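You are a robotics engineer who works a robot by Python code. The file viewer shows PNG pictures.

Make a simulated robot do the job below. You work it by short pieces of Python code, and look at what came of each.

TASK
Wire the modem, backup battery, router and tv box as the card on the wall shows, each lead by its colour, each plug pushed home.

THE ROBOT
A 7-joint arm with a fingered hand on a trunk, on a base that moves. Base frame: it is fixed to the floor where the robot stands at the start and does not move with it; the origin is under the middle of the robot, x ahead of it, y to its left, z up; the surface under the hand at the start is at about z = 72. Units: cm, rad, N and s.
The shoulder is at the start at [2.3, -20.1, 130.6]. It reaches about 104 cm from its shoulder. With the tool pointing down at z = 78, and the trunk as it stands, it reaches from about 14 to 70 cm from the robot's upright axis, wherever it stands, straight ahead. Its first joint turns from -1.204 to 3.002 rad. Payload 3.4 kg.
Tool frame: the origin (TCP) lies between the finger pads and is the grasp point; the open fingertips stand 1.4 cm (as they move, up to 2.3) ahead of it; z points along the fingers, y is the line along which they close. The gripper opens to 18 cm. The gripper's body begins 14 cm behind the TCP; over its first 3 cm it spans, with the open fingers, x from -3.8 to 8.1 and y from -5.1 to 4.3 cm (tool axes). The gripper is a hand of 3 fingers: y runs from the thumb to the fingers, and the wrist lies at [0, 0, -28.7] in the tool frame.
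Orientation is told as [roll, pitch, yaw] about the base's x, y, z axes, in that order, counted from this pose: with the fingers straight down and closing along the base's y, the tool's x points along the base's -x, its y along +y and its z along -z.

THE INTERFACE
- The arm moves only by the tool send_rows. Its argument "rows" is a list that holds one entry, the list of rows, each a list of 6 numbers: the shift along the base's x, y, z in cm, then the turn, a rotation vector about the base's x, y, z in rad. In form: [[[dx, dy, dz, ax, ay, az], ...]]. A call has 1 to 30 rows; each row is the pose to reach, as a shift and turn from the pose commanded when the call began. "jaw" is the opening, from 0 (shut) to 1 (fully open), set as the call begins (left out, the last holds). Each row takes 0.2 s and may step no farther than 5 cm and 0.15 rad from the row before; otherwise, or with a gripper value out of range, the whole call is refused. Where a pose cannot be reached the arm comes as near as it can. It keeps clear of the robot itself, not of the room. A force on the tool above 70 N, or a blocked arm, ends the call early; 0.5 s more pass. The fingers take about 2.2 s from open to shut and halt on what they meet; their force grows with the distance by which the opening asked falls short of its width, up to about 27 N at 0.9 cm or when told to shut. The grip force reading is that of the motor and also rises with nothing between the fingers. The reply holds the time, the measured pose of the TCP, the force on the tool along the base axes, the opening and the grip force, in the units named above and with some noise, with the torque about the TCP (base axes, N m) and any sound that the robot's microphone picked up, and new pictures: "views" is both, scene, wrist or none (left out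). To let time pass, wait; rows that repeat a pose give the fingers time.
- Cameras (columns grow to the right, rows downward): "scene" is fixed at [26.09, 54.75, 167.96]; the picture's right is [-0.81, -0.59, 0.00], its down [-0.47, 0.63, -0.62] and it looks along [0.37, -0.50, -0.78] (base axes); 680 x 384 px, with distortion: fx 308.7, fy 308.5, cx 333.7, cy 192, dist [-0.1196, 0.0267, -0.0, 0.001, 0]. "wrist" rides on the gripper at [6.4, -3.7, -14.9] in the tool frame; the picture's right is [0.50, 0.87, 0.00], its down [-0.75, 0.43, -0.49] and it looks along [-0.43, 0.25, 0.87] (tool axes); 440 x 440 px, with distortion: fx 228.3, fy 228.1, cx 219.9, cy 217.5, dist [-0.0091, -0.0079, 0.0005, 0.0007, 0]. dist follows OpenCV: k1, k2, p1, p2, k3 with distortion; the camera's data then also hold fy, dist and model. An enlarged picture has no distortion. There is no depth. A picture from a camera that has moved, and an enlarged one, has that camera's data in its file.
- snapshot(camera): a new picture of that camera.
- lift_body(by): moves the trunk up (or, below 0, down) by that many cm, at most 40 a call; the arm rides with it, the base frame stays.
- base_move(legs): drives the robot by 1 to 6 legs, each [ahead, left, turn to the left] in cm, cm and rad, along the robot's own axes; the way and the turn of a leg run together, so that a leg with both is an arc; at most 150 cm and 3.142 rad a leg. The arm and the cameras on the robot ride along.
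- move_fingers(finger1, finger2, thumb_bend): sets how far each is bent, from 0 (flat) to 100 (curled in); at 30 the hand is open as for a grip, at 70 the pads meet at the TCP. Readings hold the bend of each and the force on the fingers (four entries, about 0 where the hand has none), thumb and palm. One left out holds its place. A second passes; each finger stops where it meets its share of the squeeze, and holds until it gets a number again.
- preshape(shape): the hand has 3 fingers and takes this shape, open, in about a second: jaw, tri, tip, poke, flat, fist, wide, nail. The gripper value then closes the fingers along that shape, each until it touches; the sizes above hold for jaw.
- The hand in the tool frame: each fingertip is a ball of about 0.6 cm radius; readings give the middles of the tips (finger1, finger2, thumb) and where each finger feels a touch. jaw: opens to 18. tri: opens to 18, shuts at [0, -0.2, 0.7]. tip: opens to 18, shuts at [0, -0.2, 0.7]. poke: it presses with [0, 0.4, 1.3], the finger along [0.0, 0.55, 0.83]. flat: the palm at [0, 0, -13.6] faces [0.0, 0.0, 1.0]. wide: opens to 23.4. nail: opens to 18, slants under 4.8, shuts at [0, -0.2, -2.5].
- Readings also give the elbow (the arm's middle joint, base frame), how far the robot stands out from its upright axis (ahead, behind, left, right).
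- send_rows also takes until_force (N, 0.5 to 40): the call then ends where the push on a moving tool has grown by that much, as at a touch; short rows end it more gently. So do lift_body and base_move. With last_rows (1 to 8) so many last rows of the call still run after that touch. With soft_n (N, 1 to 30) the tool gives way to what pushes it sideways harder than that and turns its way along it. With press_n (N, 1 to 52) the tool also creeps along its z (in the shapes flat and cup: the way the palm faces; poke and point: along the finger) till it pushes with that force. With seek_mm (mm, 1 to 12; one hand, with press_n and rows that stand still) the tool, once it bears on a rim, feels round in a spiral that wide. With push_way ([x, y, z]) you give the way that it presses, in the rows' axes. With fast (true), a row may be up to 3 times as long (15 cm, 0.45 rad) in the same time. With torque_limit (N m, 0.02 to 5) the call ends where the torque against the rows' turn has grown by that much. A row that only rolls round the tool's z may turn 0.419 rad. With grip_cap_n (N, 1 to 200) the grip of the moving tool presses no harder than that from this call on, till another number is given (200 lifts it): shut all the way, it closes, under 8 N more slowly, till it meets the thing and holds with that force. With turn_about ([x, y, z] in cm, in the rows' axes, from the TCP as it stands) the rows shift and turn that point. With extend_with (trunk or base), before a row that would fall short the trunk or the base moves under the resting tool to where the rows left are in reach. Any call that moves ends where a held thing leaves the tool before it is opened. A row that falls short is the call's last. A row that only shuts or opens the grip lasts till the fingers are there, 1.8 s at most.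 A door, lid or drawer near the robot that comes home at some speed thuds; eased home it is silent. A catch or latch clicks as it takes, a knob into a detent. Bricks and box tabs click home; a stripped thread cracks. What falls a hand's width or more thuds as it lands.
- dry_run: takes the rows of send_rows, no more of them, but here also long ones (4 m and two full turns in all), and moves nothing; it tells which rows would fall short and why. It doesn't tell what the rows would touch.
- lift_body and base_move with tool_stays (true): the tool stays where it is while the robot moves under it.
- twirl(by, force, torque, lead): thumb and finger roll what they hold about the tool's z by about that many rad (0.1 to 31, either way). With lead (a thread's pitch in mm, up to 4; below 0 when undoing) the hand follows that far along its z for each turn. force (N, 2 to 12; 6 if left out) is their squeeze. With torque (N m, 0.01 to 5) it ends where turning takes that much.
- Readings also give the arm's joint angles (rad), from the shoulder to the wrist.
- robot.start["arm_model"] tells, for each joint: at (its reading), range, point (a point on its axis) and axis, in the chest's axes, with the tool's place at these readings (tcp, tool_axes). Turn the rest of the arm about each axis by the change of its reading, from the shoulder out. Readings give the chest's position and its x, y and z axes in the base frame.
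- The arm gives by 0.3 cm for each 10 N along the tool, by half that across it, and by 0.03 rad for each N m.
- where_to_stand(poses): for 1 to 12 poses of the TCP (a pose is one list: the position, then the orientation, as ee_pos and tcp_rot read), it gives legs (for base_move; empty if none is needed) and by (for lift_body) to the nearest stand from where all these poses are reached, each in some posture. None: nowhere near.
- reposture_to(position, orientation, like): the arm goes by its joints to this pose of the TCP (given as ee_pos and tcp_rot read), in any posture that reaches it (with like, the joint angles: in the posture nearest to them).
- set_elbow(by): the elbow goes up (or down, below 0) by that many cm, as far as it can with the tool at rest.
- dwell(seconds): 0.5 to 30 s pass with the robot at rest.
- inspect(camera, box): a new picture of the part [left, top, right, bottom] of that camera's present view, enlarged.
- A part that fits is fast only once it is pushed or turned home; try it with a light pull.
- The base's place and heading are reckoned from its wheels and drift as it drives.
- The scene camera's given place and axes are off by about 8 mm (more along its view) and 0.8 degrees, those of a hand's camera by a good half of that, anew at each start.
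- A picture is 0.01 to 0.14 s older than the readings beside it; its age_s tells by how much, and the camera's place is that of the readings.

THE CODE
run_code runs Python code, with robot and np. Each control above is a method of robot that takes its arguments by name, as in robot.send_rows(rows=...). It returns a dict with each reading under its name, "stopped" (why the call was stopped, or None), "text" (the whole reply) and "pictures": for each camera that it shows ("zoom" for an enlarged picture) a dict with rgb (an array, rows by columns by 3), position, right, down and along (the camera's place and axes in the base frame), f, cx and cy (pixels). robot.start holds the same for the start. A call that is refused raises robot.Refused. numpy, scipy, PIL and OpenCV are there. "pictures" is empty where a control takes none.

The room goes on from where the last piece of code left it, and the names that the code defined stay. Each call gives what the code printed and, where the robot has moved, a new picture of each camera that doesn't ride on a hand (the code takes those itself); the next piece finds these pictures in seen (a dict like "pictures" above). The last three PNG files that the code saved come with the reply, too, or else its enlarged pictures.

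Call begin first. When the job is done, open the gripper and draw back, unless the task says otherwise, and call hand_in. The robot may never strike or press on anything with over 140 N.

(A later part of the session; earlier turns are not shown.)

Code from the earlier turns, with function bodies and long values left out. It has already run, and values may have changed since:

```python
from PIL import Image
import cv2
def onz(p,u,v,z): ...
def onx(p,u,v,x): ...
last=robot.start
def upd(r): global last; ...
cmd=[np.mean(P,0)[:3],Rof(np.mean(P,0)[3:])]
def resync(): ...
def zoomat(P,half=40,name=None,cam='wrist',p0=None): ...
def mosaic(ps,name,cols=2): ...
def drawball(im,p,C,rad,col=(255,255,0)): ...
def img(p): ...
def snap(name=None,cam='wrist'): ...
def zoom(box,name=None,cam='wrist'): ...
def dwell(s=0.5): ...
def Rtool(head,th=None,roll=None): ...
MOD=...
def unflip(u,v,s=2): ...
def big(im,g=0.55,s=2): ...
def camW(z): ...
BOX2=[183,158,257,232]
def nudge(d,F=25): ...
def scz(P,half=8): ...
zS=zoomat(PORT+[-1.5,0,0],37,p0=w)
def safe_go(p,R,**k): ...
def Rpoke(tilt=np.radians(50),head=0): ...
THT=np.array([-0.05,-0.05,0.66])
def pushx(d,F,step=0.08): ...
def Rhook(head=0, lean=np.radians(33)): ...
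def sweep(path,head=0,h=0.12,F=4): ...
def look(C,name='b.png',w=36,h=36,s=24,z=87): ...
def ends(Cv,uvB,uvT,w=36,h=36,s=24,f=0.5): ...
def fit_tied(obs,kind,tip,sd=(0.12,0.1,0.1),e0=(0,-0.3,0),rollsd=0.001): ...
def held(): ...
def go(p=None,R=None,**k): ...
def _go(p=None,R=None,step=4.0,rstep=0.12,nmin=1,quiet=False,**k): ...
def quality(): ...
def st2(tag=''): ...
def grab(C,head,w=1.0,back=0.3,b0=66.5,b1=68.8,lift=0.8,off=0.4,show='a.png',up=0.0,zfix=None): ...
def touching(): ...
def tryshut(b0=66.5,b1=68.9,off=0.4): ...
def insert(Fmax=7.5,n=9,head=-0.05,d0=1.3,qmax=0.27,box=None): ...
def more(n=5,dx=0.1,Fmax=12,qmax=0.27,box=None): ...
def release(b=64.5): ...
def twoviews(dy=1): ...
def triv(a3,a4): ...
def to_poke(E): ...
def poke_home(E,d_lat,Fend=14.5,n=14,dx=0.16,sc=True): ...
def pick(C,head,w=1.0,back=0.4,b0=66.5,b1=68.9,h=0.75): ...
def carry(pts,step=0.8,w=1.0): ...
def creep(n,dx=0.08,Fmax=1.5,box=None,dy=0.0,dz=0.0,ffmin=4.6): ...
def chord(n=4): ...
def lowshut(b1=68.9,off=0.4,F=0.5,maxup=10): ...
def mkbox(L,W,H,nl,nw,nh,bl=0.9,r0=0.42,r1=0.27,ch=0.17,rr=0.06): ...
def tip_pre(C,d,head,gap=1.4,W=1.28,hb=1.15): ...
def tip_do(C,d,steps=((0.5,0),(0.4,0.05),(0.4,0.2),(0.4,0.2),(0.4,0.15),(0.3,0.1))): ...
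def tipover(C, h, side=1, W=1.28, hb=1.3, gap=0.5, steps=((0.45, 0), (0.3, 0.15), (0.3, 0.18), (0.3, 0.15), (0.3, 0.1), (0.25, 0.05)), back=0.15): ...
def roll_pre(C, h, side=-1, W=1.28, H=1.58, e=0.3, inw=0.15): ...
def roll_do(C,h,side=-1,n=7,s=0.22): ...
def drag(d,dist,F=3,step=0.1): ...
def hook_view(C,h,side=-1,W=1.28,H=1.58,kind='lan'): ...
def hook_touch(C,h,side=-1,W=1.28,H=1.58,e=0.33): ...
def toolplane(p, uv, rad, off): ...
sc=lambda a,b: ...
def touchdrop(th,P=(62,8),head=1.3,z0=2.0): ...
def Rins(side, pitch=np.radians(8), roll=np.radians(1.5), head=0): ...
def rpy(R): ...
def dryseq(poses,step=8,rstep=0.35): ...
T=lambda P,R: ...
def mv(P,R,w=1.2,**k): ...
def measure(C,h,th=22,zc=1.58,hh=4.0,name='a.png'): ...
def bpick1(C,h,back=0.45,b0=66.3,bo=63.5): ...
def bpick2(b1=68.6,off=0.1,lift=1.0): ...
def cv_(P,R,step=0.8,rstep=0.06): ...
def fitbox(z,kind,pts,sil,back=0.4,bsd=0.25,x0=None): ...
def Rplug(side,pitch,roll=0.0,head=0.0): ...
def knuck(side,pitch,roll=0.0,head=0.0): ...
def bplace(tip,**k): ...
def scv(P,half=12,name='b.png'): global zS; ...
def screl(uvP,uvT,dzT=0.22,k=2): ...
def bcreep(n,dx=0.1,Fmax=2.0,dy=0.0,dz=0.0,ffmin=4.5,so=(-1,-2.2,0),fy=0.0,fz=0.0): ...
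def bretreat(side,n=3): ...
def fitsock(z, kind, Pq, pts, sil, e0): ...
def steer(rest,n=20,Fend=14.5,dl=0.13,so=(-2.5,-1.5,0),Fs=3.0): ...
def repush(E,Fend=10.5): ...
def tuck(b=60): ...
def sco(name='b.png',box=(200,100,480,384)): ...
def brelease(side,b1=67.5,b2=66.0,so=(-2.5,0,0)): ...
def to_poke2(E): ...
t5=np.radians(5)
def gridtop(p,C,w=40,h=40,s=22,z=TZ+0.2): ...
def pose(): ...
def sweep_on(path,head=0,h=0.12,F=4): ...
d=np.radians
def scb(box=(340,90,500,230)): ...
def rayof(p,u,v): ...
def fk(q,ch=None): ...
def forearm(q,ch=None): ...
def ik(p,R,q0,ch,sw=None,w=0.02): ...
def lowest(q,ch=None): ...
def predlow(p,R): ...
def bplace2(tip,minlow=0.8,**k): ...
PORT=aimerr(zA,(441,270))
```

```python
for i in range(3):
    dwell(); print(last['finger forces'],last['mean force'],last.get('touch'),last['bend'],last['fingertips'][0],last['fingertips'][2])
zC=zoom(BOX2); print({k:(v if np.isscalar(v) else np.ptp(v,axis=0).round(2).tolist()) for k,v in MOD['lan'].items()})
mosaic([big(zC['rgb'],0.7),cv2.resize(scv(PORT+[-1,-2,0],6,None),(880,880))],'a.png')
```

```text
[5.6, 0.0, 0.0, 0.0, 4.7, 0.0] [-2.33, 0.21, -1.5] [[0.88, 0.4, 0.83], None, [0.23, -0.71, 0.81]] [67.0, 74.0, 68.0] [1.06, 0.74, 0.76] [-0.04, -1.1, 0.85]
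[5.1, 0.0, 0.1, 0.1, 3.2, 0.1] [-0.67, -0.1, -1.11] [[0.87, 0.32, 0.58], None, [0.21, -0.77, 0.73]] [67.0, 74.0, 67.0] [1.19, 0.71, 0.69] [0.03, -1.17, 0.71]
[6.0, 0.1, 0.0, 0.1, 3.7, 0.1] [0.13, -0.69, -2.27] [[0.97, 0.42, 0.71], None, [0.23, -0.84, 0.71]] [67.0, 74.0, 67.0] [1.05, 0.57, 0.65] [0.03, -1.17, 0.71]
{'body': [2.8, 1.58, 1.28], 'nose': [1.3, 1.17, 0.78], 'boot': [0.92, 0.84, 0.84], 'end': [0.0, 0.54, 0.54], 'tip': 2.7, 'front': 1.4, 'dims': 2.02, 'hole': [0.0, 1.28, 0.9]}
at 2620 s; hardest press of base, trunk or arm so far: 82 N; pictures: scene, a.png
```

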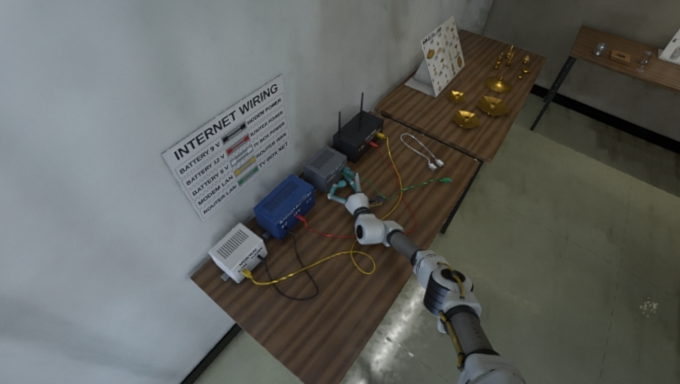

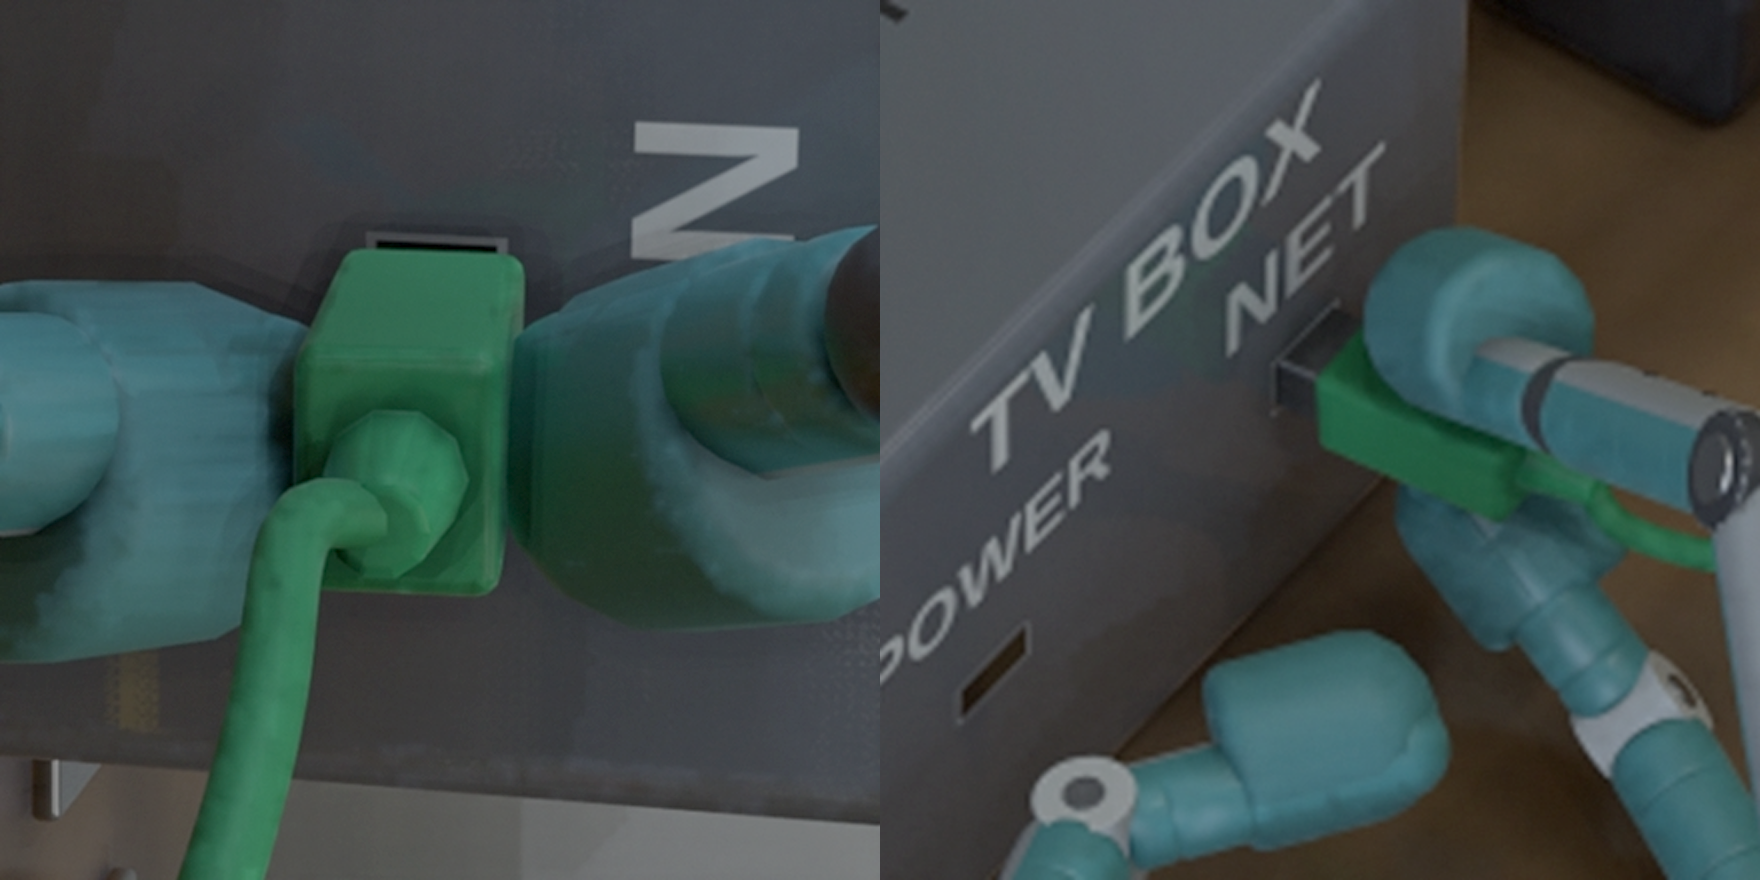

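```python
nudge([0,0,-0.1]); nudge([0,0,-0.1]); 
bcreep(5,dx=0.1,Fmax=5.0,so=(-1,-2.0,0),dz=0.0,ffmin=2.0,fz=0.04)
```

```text
cmd [69.79 -9.57 76.83] ee [69.79, -9.61, 76.82] F [0.13, -0.27, -2.18] ff 6.0 3.7 heard None touch [[0.89, 0.31, 0.73], [0.21, -0.79, 0.69]]
cmd [69.79 -9.57 76.73] ee [69.78, -9.68, 76.7] F [-1.26, -0.03, -0.29] ff 3.0 2.6 heard None touch [[0.91, 0.26, 0.71], [0.12, -0.81, 0.76]]
cmd [69.89 -9.57 76.72] ee [69.81, -9.68, 76.67] F [-1.56, 0.02, 0.09] ff 5.4 5.3 heard None touch [[0.87, 0.25, 0.76], [0.24, -0.84, 0.8]]
   depth 0.90
cmd [69.99 -9.57 76.73] ee [69.91, -9.54, 76.69] F [-3.46, 0.46, 0.14] ff 5.7 5.3 heard None touch [[0.96, 0.25, 0.71], [0.24, -0.88, 0.79]]
   depth 1.00
cmd [70.09 -9.57 76.73] ee [69.84, -9.6, 76.64] F [-5.97, 0.81, -0.18] ff 5.9 5.4 heard None touch [[1.04, 0.22, 0.69], [0.2, -0.98, 0.79]]
   depth 1.10
at 2627 s; hardest press of base, trunk or arm so far: 82 N; pictures: scene, a.png
```

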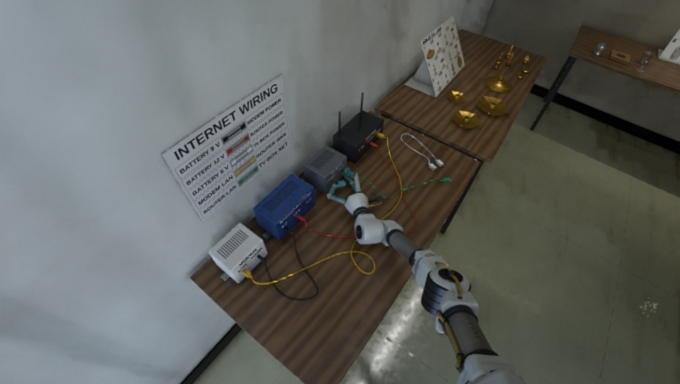

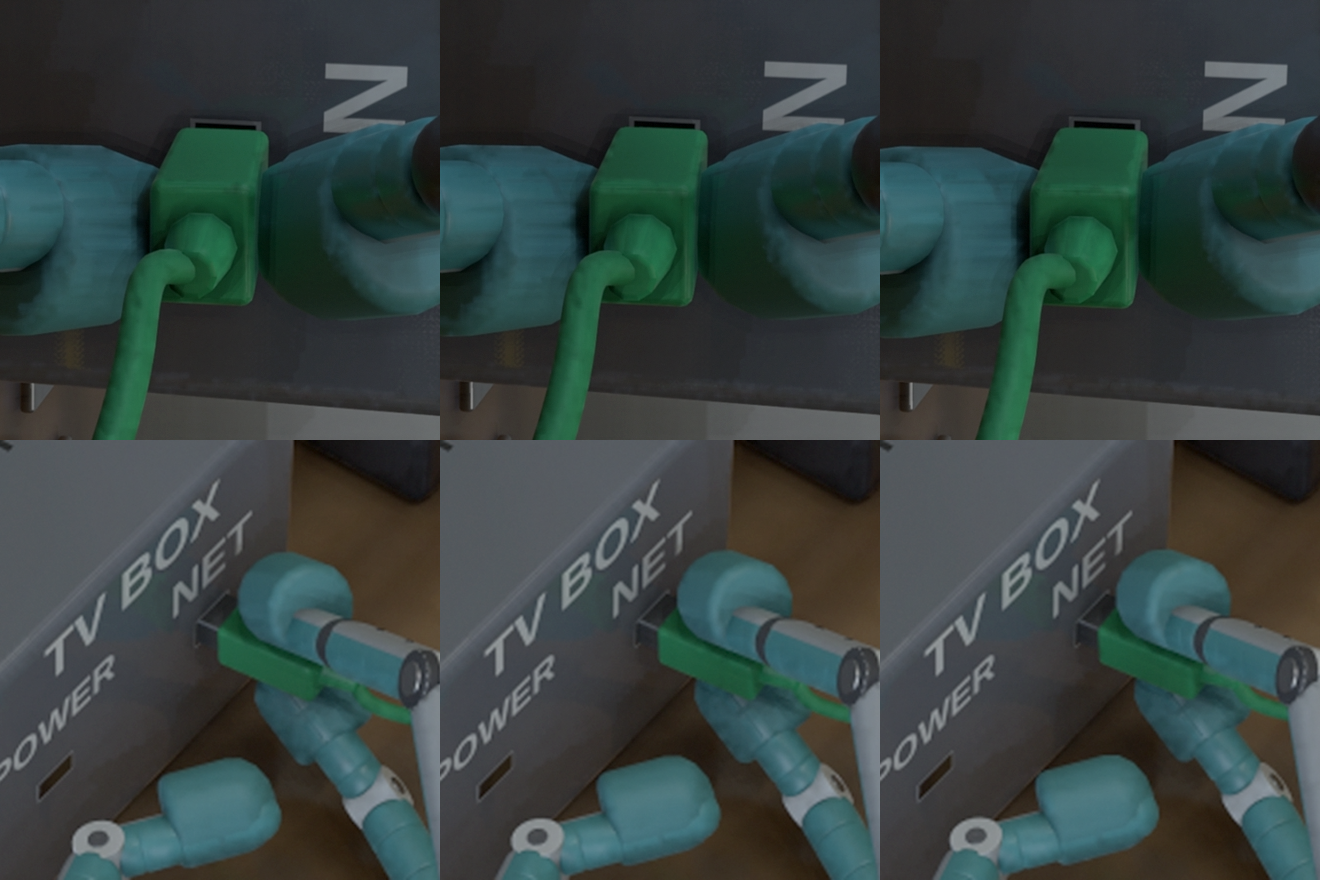

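```python
nudge([-0.15,0,0]); z3=brelease(1,so=(-2.5,-2.5,0)); print(lowest(last['joint angles']))
```

```text
cmd [69.94 -9.57 76.73] ee [69.79, -9.58, 76.65] F [-2.74, 0.51, -0.31] ff 5.8 5.2 heard None touch [[0.89, 0.22, 0.69], [0.16, -0.91, 0.75]]
[1.8, 0.0, 0.1, 0.0, 0.1, 0.0] [0.21, -0.35, -1.7] [[0.92, 0.17, 0.65], None, None]
[0.1, 0.0, 0.0, 0.0, 0.1, 0.1] [-0.02, -0.47, 0.37] None
[0.1, 0.0, 0.0, 0.0, 0.0, 0.0] [0.06, 0.18, 0.14]
[0.0, 0.0, 0.0, 0.0, 0.1, 0.0] [-0.15, 0.07, -0.17]
1.8
at 2640 s; hardest press of base, trunk or arm so far: 82 N; pictures: scene, a.png
```

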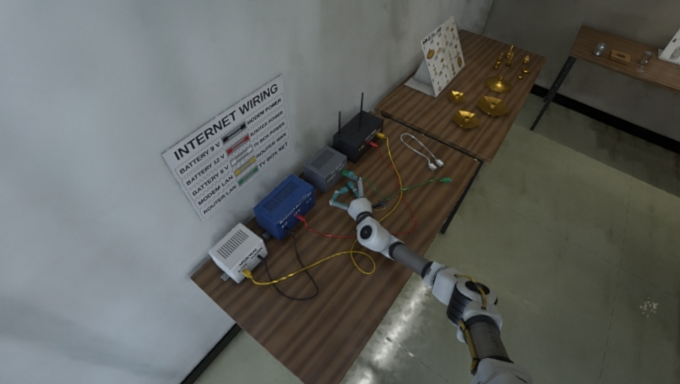

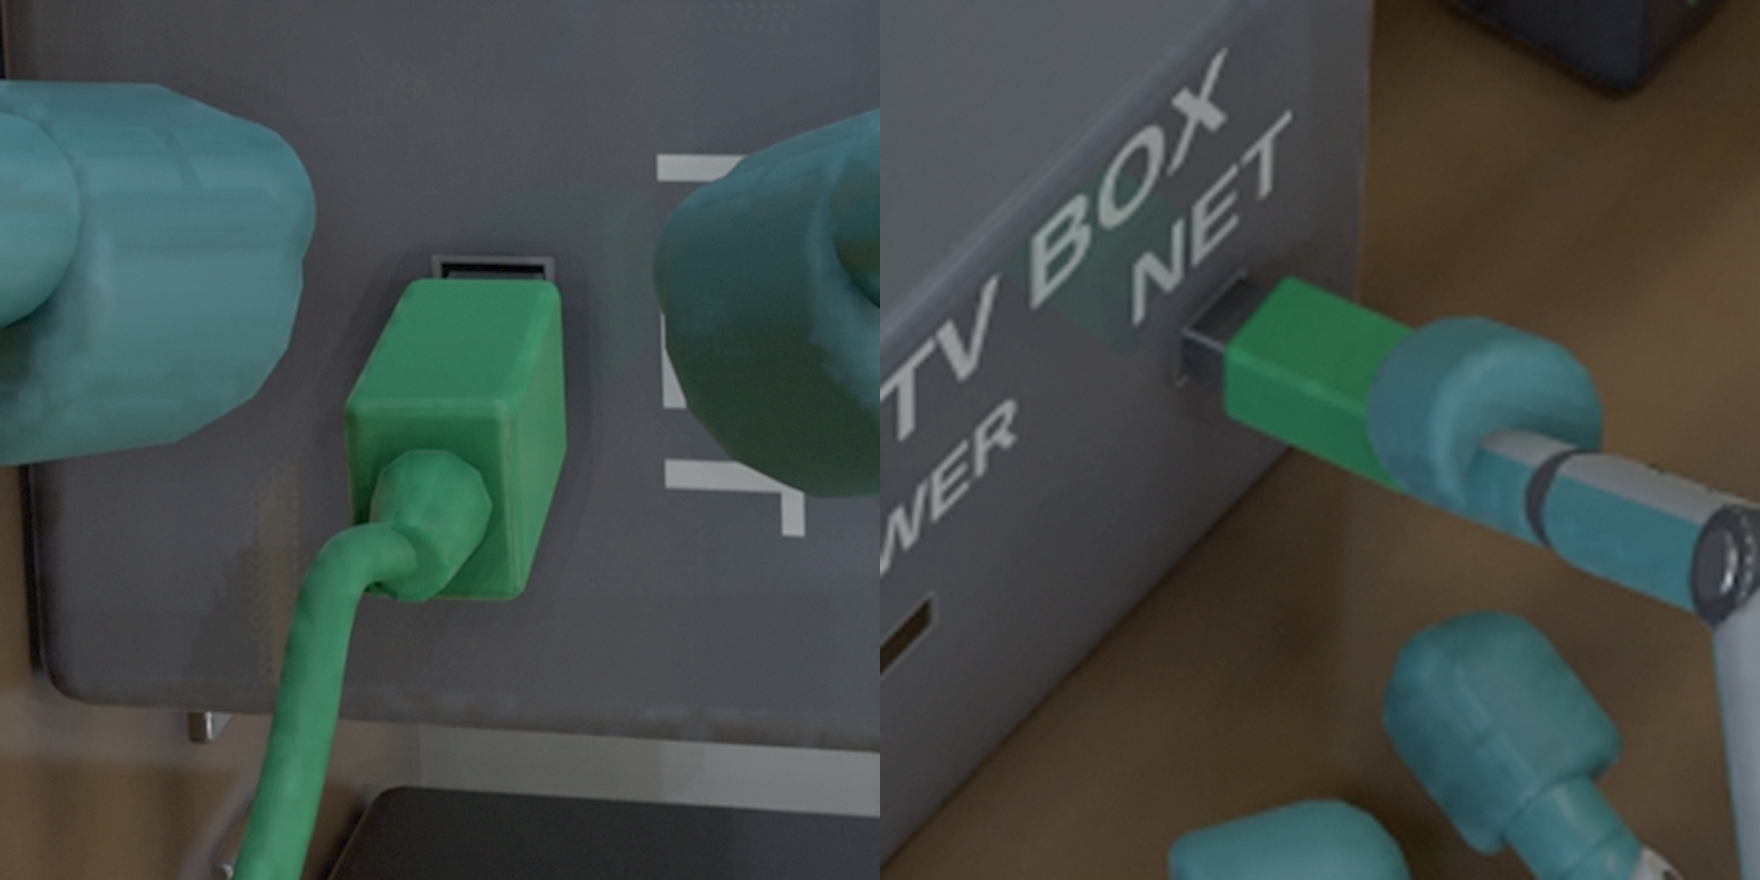

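```python
E=onx(camW(z3),*unflip(412,558),72.4-4.34); print(E,E-PORT); dE=E-PORT
print(predlow(cmd[0]+[-1.5,1.5,3],cmd[1]))
go(cmd[0]+[-1.5,1.5,3],step=0.6,until_force=3,quiet=True); go(cmd[0]+[-2,0,8],step=1.2,until_force=3,quiet=True); dwell(); resync(); print(lowest(last['joint angles']),last['ee_pos'])
def drive(dy,n=None):
    n=n or int(np.ceil(abs(dy)/25))
    for i in range(n):
        r=upd(robot.base_move(legs=[[0,dy/n,0]],tool_stays=True)); dwell(); resync()
        print(r['stopped'],last['robot x, y, heading'],last['ee_pos'],last['elbow'],last['joint angles'],'low',lowest(last['joint angles']),last['finger forces'][0])
        if r['stopped']: return False
    return True
drive(-30)
mv([60,-10,88],Rtool(0,d(45))); print(last['elbow'],last['joint angles'],lowest(last['joint angles']))
drive(-22)
```

```text
[ 68.06 -10.54  76.6 ] [-4.25 -0.26  0.07]
(np.float64(4.3), np.float64(1.11), np.float64(0.0))
11.9 [63.56, -5.5, 88.12]
None [-0.43, 53.09, -0.003] [63.47, -5.85, 88.26] [7.5, 1.2, 99.47] [0.108, 1.011, -0.475, 1.721, -0.555, -1.026, -0.976] low 11.9 0.0
None [-0.63, 38.33, 0.002] [63.57, -5.83, 88.36] [11.0, -6.98, 92.38] [0.229, 0.759, -0.632, 1.854, -0.667, -1.311, -1.159] low 12.0 0.1
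[8.07, -6.4, 91.59] [0.105, 0.668, 0.225, 2.087, 0.646, -1.37, -0.894] 32.6
None [-0.35, 16.01, 0.001] [60.09, -10.52, 88.93] [13.0, -20.01, 86.83] [0.243, 0.442, -0.265, 2.288, 0.19, -1.581, -0.571] low 30.6 0.1
at 2665 s; hardest press of base, trunk or arm so far: 82 N; pictures: scene
```

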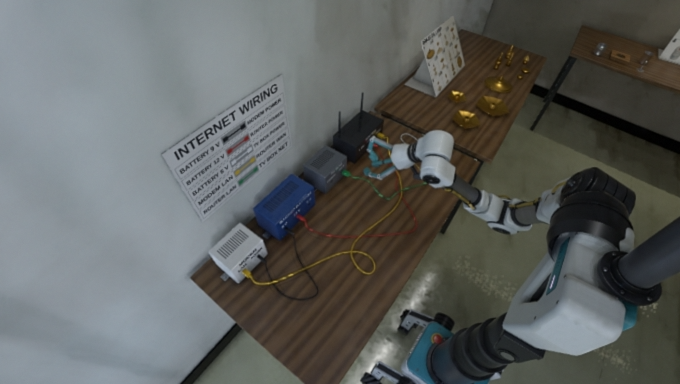

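```python
zQ=to_poke2(E+[0,-0.5,0]); print(lowest(last['joint angles']),last['joint angles'])
```

```text
[10.02, -4.67, 82.98] [-0.5, 0.09, 0.11]
19.6 [0.147, 0.009, -0.009, 1.951, 0.002, -1.168, 0.01]
at 2675 s; hardest press of base, trunk or arm so far: 82 N; pictures: scene, a.png
```

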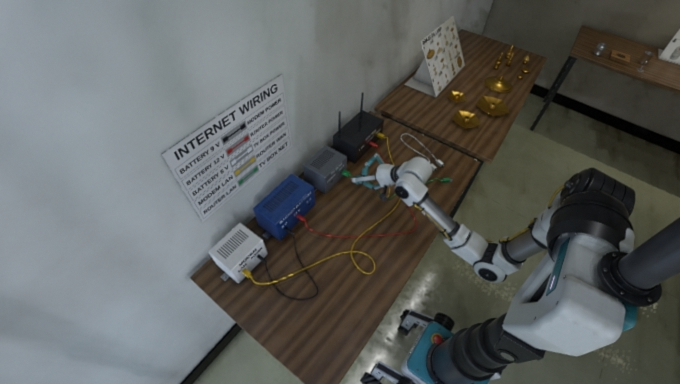

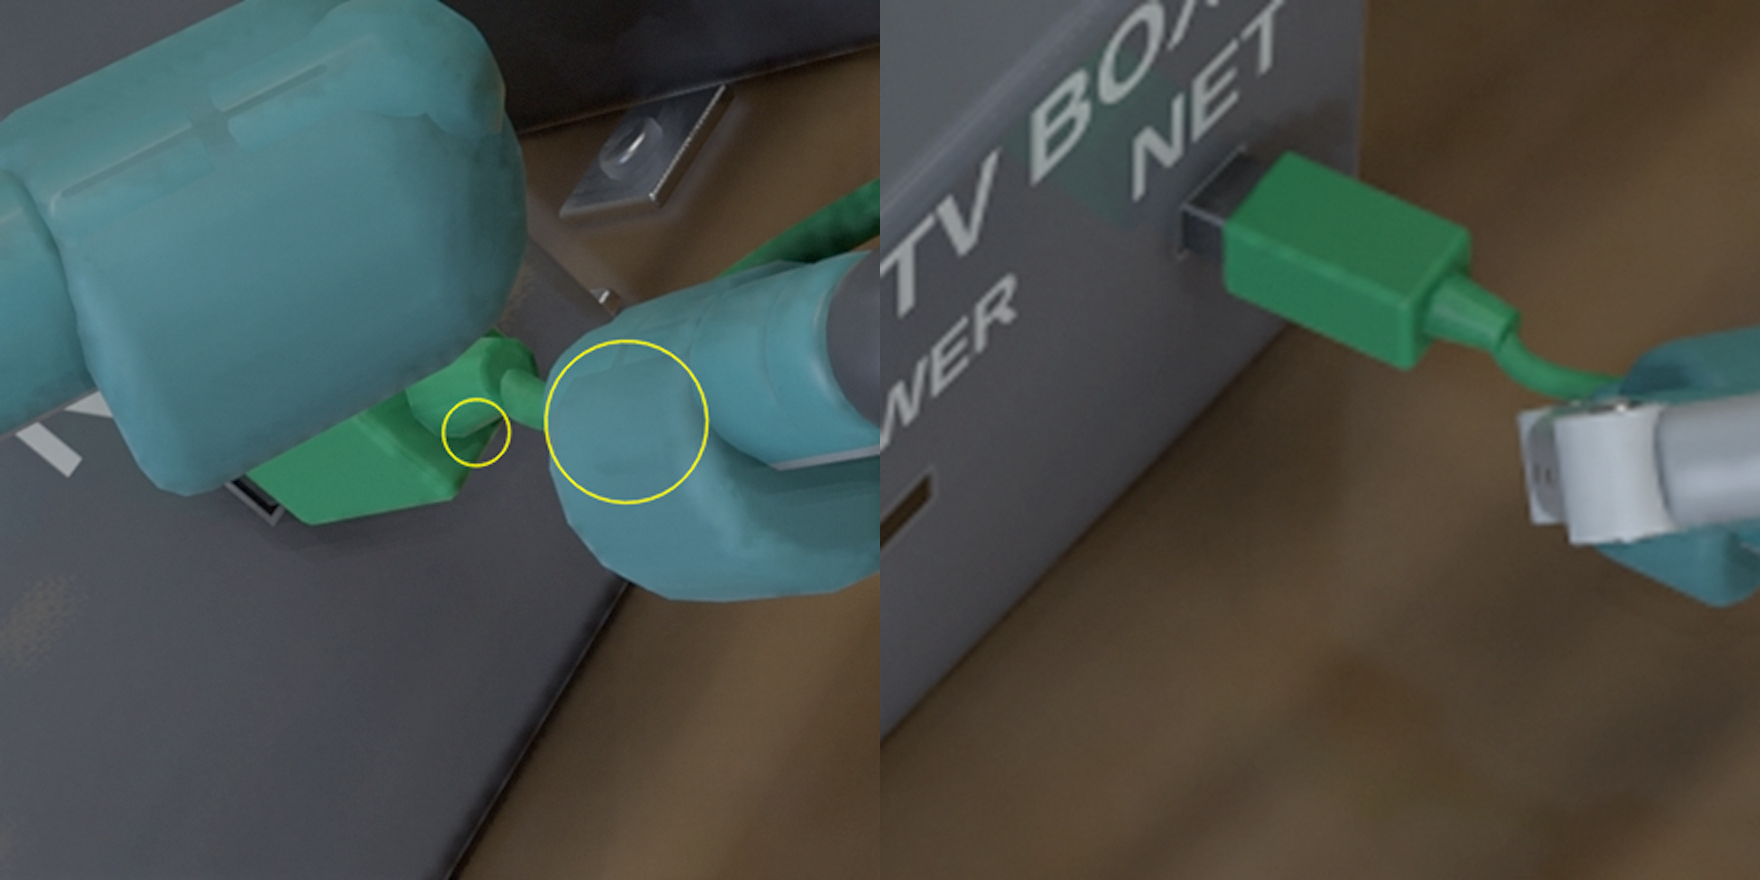

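```python
q=camW(zQ); Ea=onz(q,*unflip(503,368),76.6); Eb=onx(q,*unflip(503,368),68.06); print(Ea,Eb)
E=0.5*(Ea+Eb); PORT=E-dE; print(E,PORT)
R=Rpoke(); go(E+[-2.2,0,0.0]-R@THT,R,step=0.3,quiet=True,until_force=3); go(E+[-1.5,0,0.0]-R@THT,R,step=0.3,quiet=True,until_force=3); dwell()
zQ=zoomat(E+[1,0,0],42); q=camW(zQ); im=img(zQ); drawball(im,q,E,0.27); drawball(im,q,cmd[0]+cmd[1]@THT,0.6)
mosaic([big(im,0.7),cv2.resize(scv(E+[0.5,-1.5,0],9,None),(880,880))],'a.png'); print(last['mean force'],last.get('touch'))
```

```text
[ 68.34 -11.74  76.6 ] [ 68.06 -11.62  76.72]
[ 68.2  -11.68  76.66] [ 72.45 -11.42  76.59]
[-1.96, -0.3, -0.32] None
at 2678 s; hardest press of base, trunk or arm so far: 82 N; pictures: scene, a.png
```

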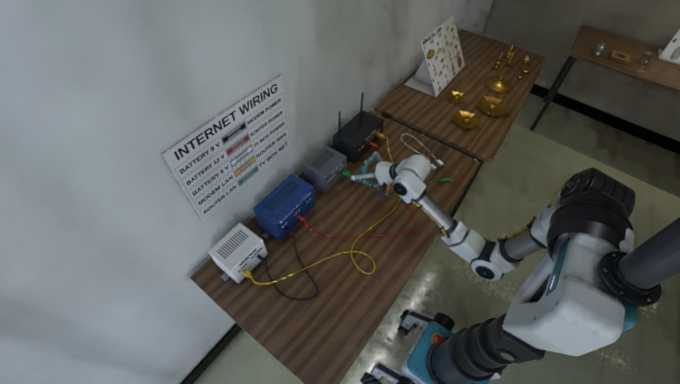

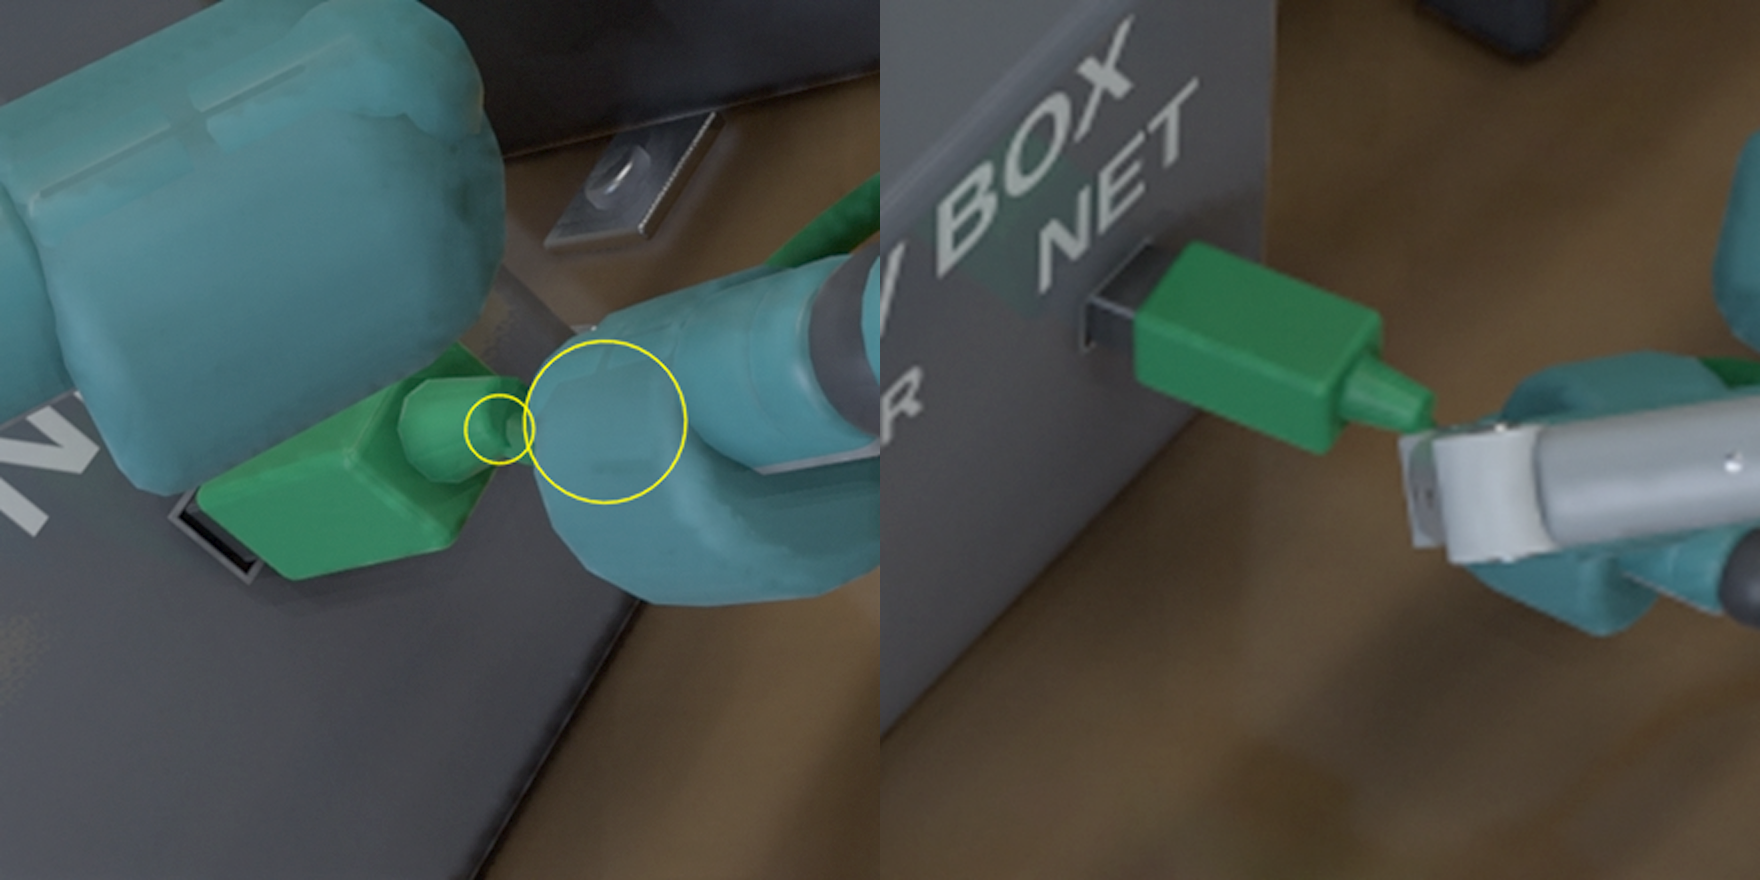

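```python
ss=[]
for i in range(4):
    h=nudge([0.15,0,0],F=10); ss.append(scv(PORT+[-2.5,-2,0],9,None))
    if last['mean force'][0]<-4.5: break
zQ=zoomat(E+[1,0,0],42); q=camW(zQ); im=img(zQ); drawball(im,q,E,0.27); drawball(im,q,cmd[0]+cmd[1]@THT,0.6)
mosaic([big(im,0.7),cv2.resize(ss[-1],(880,880))],'a.png')
```

```text
cmd [ 66.38 -11.63  77.12] ee [66.4, -11.5, 77.13] F [-2.67, -0.56, -0.59] ff 0.1 0.1 heard None touch None
cmd [ 66.53 -11.63  77.12] ee [66.44, -11.59, 77.08] F [-3.03, -0.62, -1.09] ff 0.0 0.1 heard None touch None
cmd [ 66.68 -11.63  77.12] ee [66.7, -11.55, 77.12] F [-2.76, -0.38, -1.44] ff 0.0 0.0 heard None touch None
cmd [ 66.83 -11.63  77.12] ee [66.82, -11.64, 77.21] F [-1.4, -0.06, -0.46] ff 0.0 0.8 heard None touch [None, [0.04, 0.49, 1.06]]
at 2684 s; hardest press of base, trunk or arm so far: 82 N; pictures: scene, a.png
```

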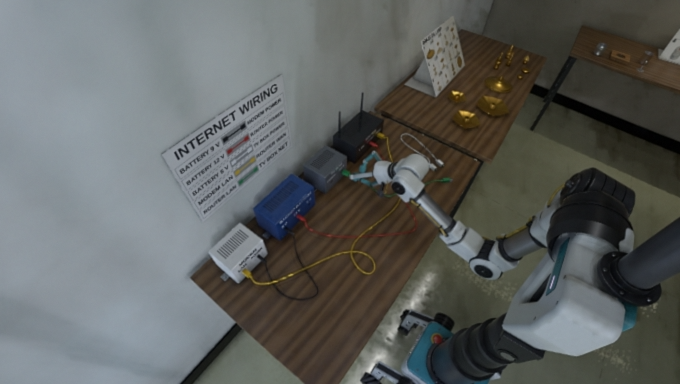

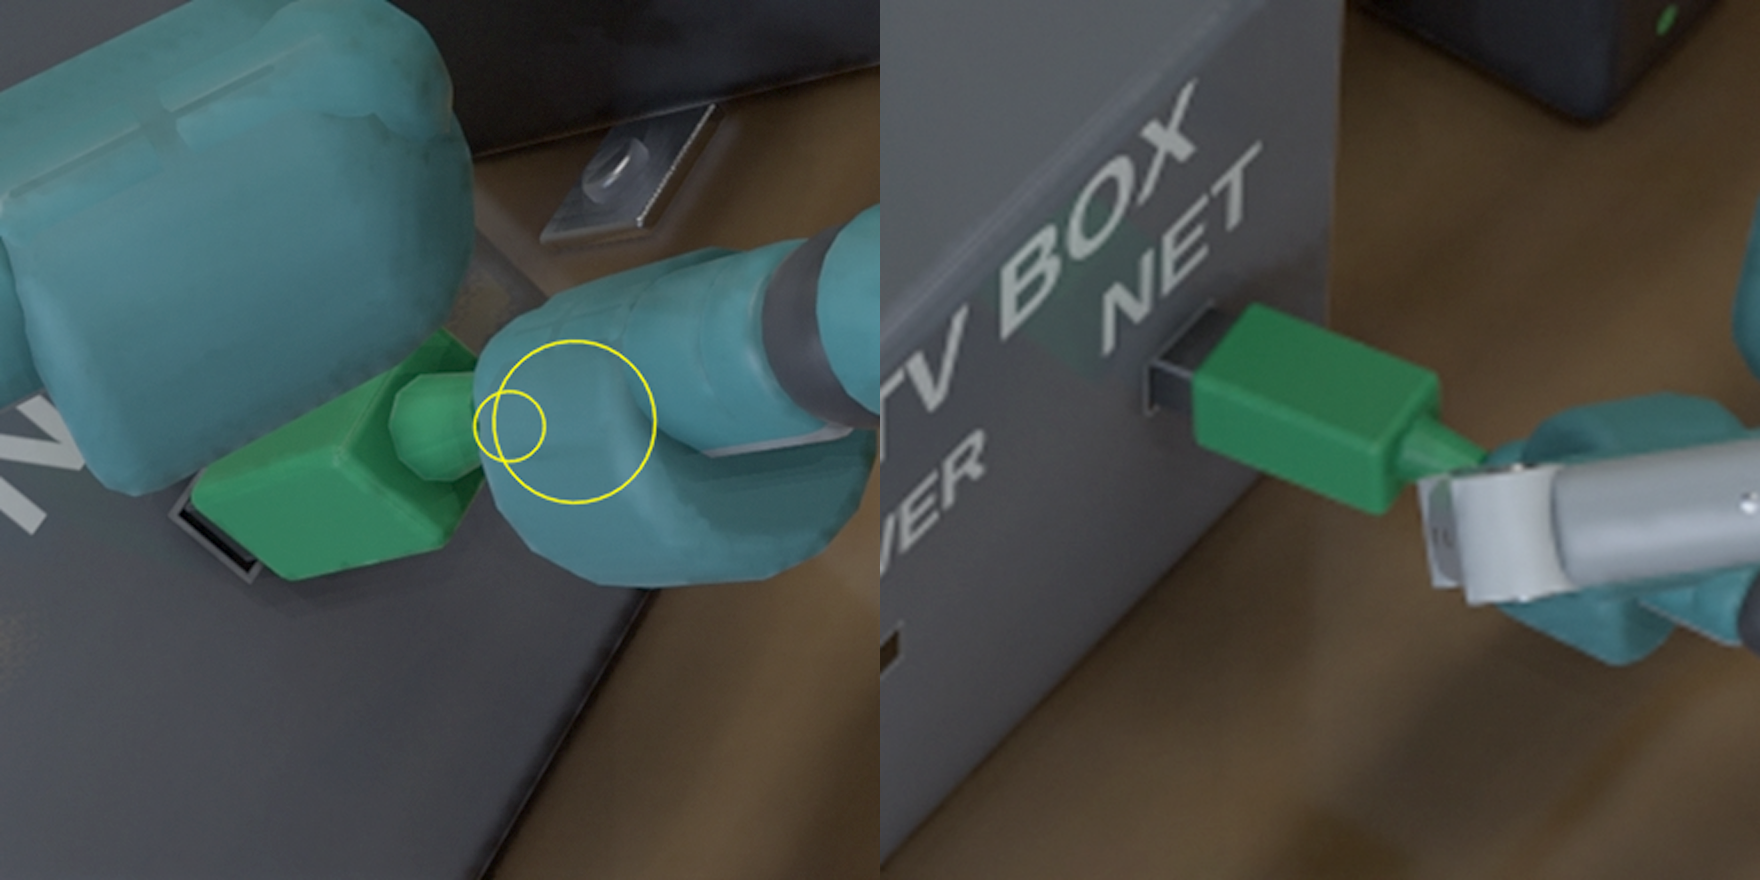

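```python
rest=steer((0.25,-0.25),n=14,Fend=12.0,so=(-2.5,-2,0))
```

```text
cmd [ 66.98 -11.5   76.99] ee [67.01, -11.61, 77.18] F [-2.91, -0.18, 0.18] ff 0.0 2.0 heard None touch [None, [0.03, 0.22, 1.26]]
cmd [ 67.13 -11.38  76.87] ee [66.93, -11.35, 76.95] F [-4.57, -0.31, -0.44] ff 0.0 4.0 heard None touch [None, [0.02, 0.28, 1.07]]
cmd [ 67.28 -11.38  76.87] ee [67.16, -11.19, 76.98] F [-5.64, -0.75, -0.12] ff 0.0 4.9 heard None touch [None, [-0.06, 0.35, 1.13]]
cmd [ 67.43 -11.38  76.87] ee [67.29, -11.5, 76.93] F [-8.55, -0.51, -0.02] ff 0.1 6.8 heard None touch [None, [0.03, 0.18, 1.11]]
cmd [ 67.58 -11.38  76.87] ee [67.18, -11.41, 76.93] F [-9.75, -0.97, 0.18] ff 0.1 8.6 heard None touch [None, [0.0, 0.24, 1.03]]
cmd [ 67.73 -11.38  76.87] ee [67.43, -11.45, 76.87] F [-9.64, -0.77, -0.08] ff 0.1 7.5 heard None touch [None, [-0.04, 0.31, 1.01]]
cmd [ 67.88 -11.38  76.87] ee [67.59, -11.31, 77.0] F [-9.84, -0.29, 0.1] ff 0.0 7.9 heard snap touch [None, [-0.04, 0.3, 1.03]]
cmd [ 68.03 -11.38  76.87] ee [67.59, -11.36, 76.92] F [-11.59, 0.56, 1.02] ff 0.0 9.8 heard None touch [None, [-0.01, 0.16, 1.17]]
cmd [ 68.18 -11.38  76.87] ee [67.66, -11.39, 76.93] F [-13.39, 0.29, 0.57] ff 0.1 11.4 heard None touch [None, [-0.03, 0.23, 1.03]]
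went 0.8400000000000034 rest [0. 0.]
at 2698 s; hardest press of base, trunk or arm so far: 82 N; pictures: scene, a.png
```

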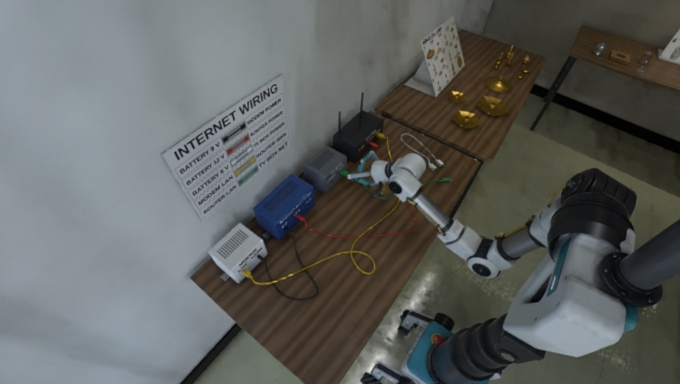

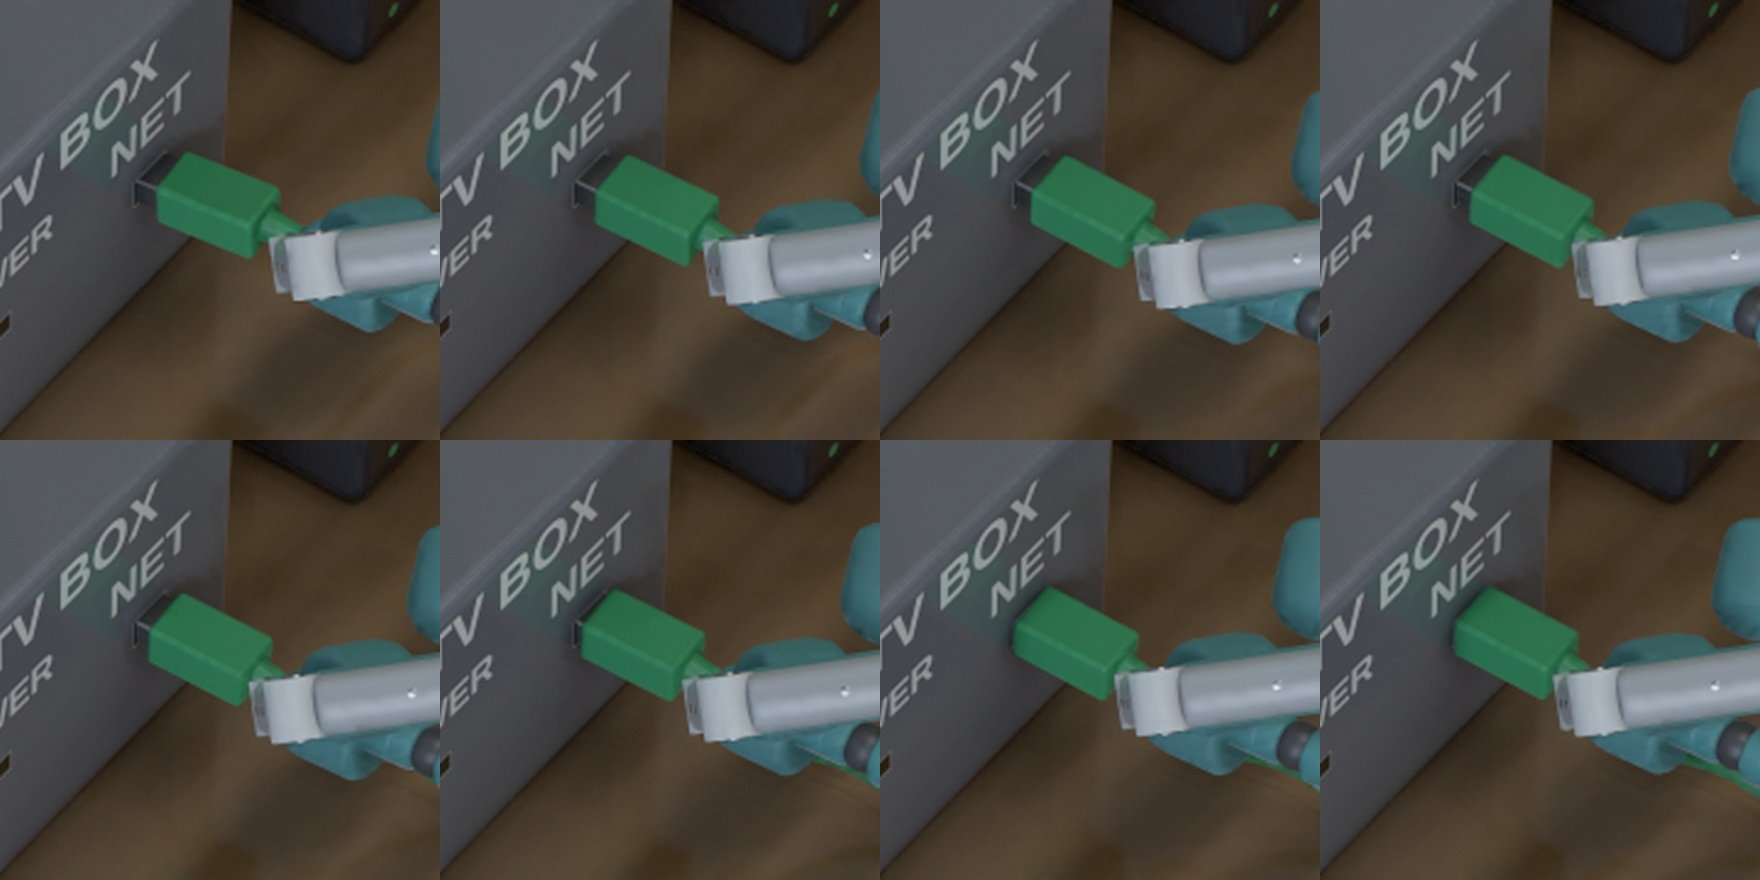

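```python
go(cmd[0]+[-2.5,0,0.3],step=0.4,quiet=True); dwell(); resync()
a=scv(PORT+[-1.5,-2,0],8,None); PNET=PORT.copy()
go(cmd[0]+[-1,0,10],step=1.5,quiet=True); dwell(); resync()
r=safe_go([52,-26,94],Rtool(0,t5),step=2,quiet=True); dwell(); print(last['elbow'],last['joint angles'])
Image.fromarray(a).save('c.png')
Image.fromarray(gridtop(snap(),[52,-26],44,40)).save('a.png')
sco(box=(320,100,490,240))
```

```text
[18.54, -36.38, 105.09] [0.689, 1.009, -0.314, 2.028, 1.229, -2.025, -0.435]
at 2706 s; hardest press of base, trunk or arm so far: 82 N; pictures: scene, c.png, a.png, b.png
```

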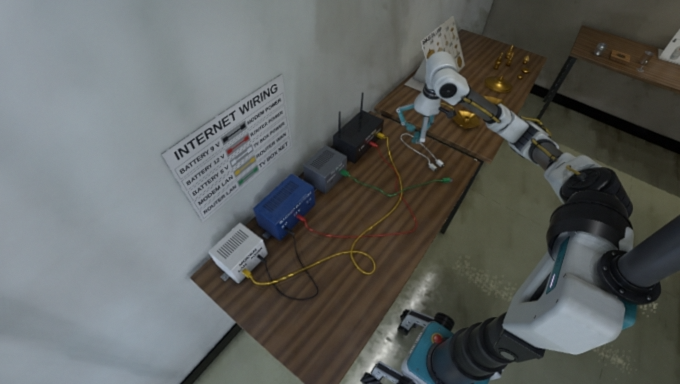

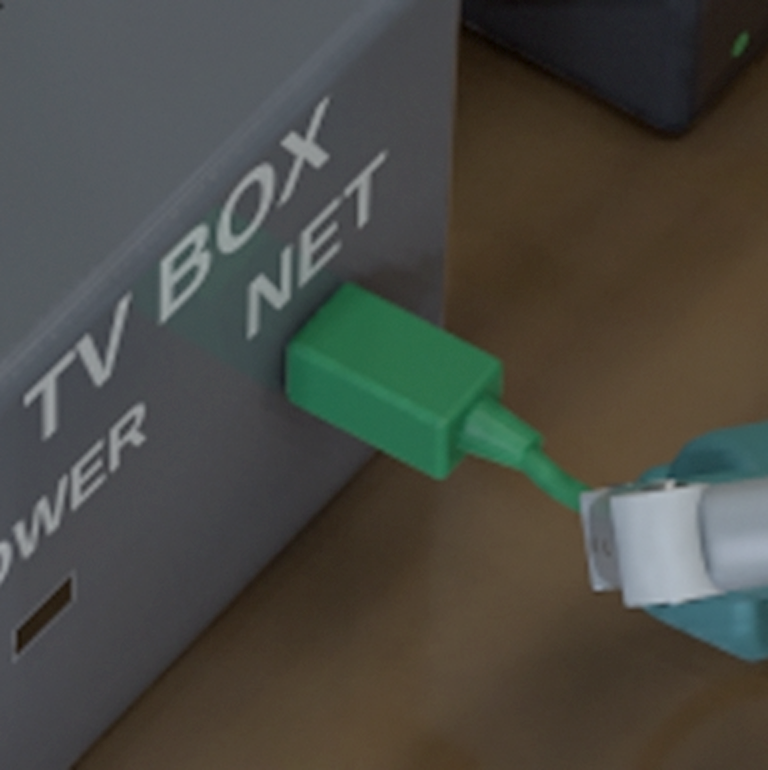

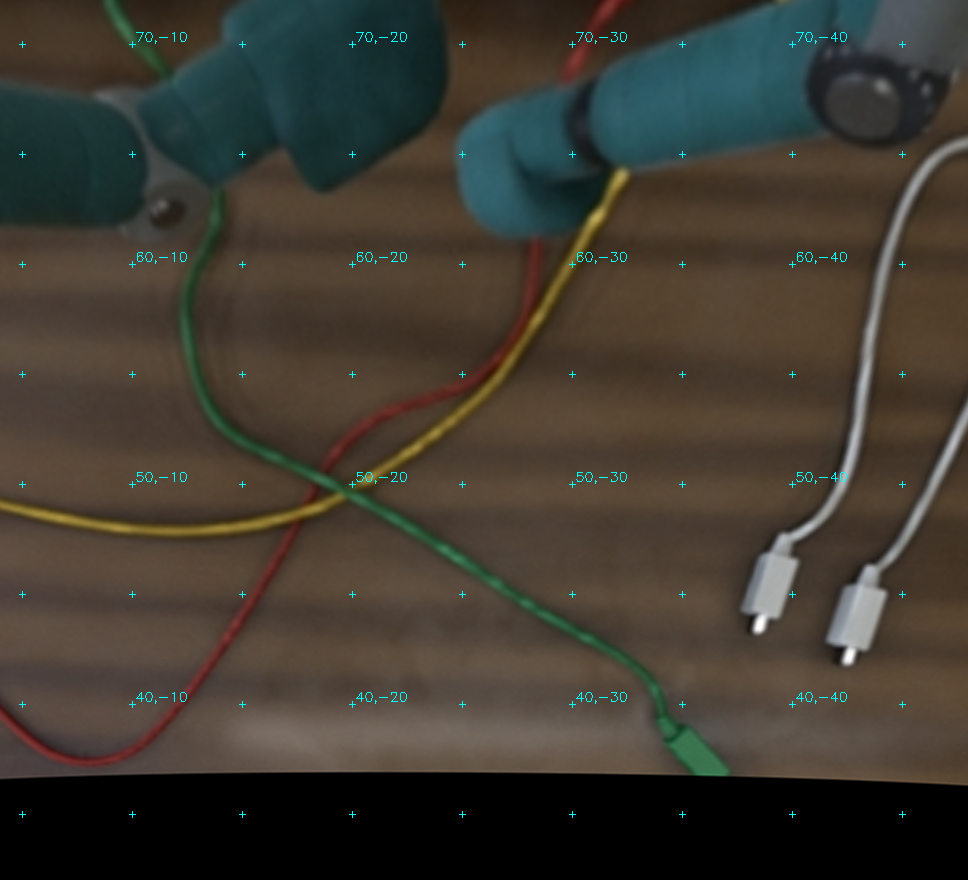

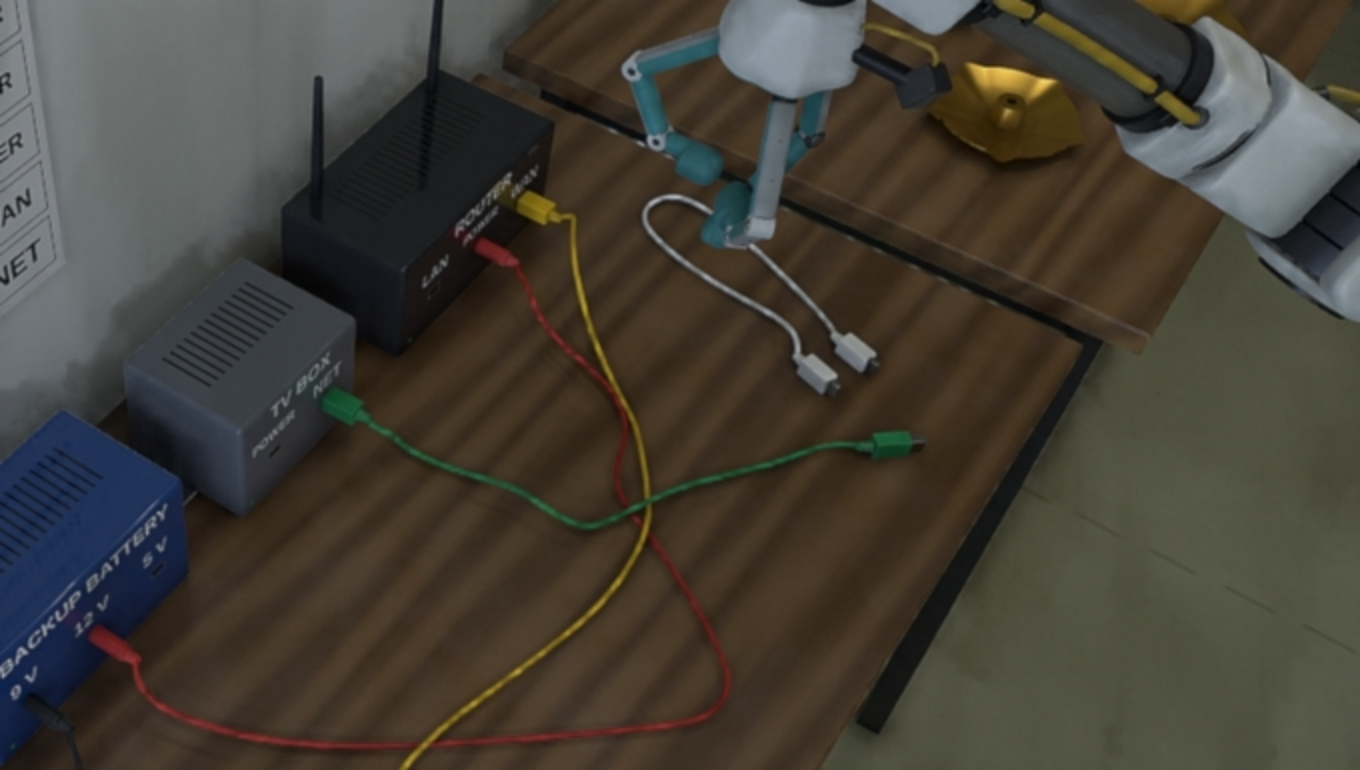

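```python
a=scv(np.array([72,-28,76.7]),7,'a.png'); zL=zS
print(zL['f'],zL['cx'],zL['cy'])
```

```text
4206.1 -46.9 753.0
at 2706 s; hardest press of base, trunk or arm so far: 82 N; pictures: a.png
```

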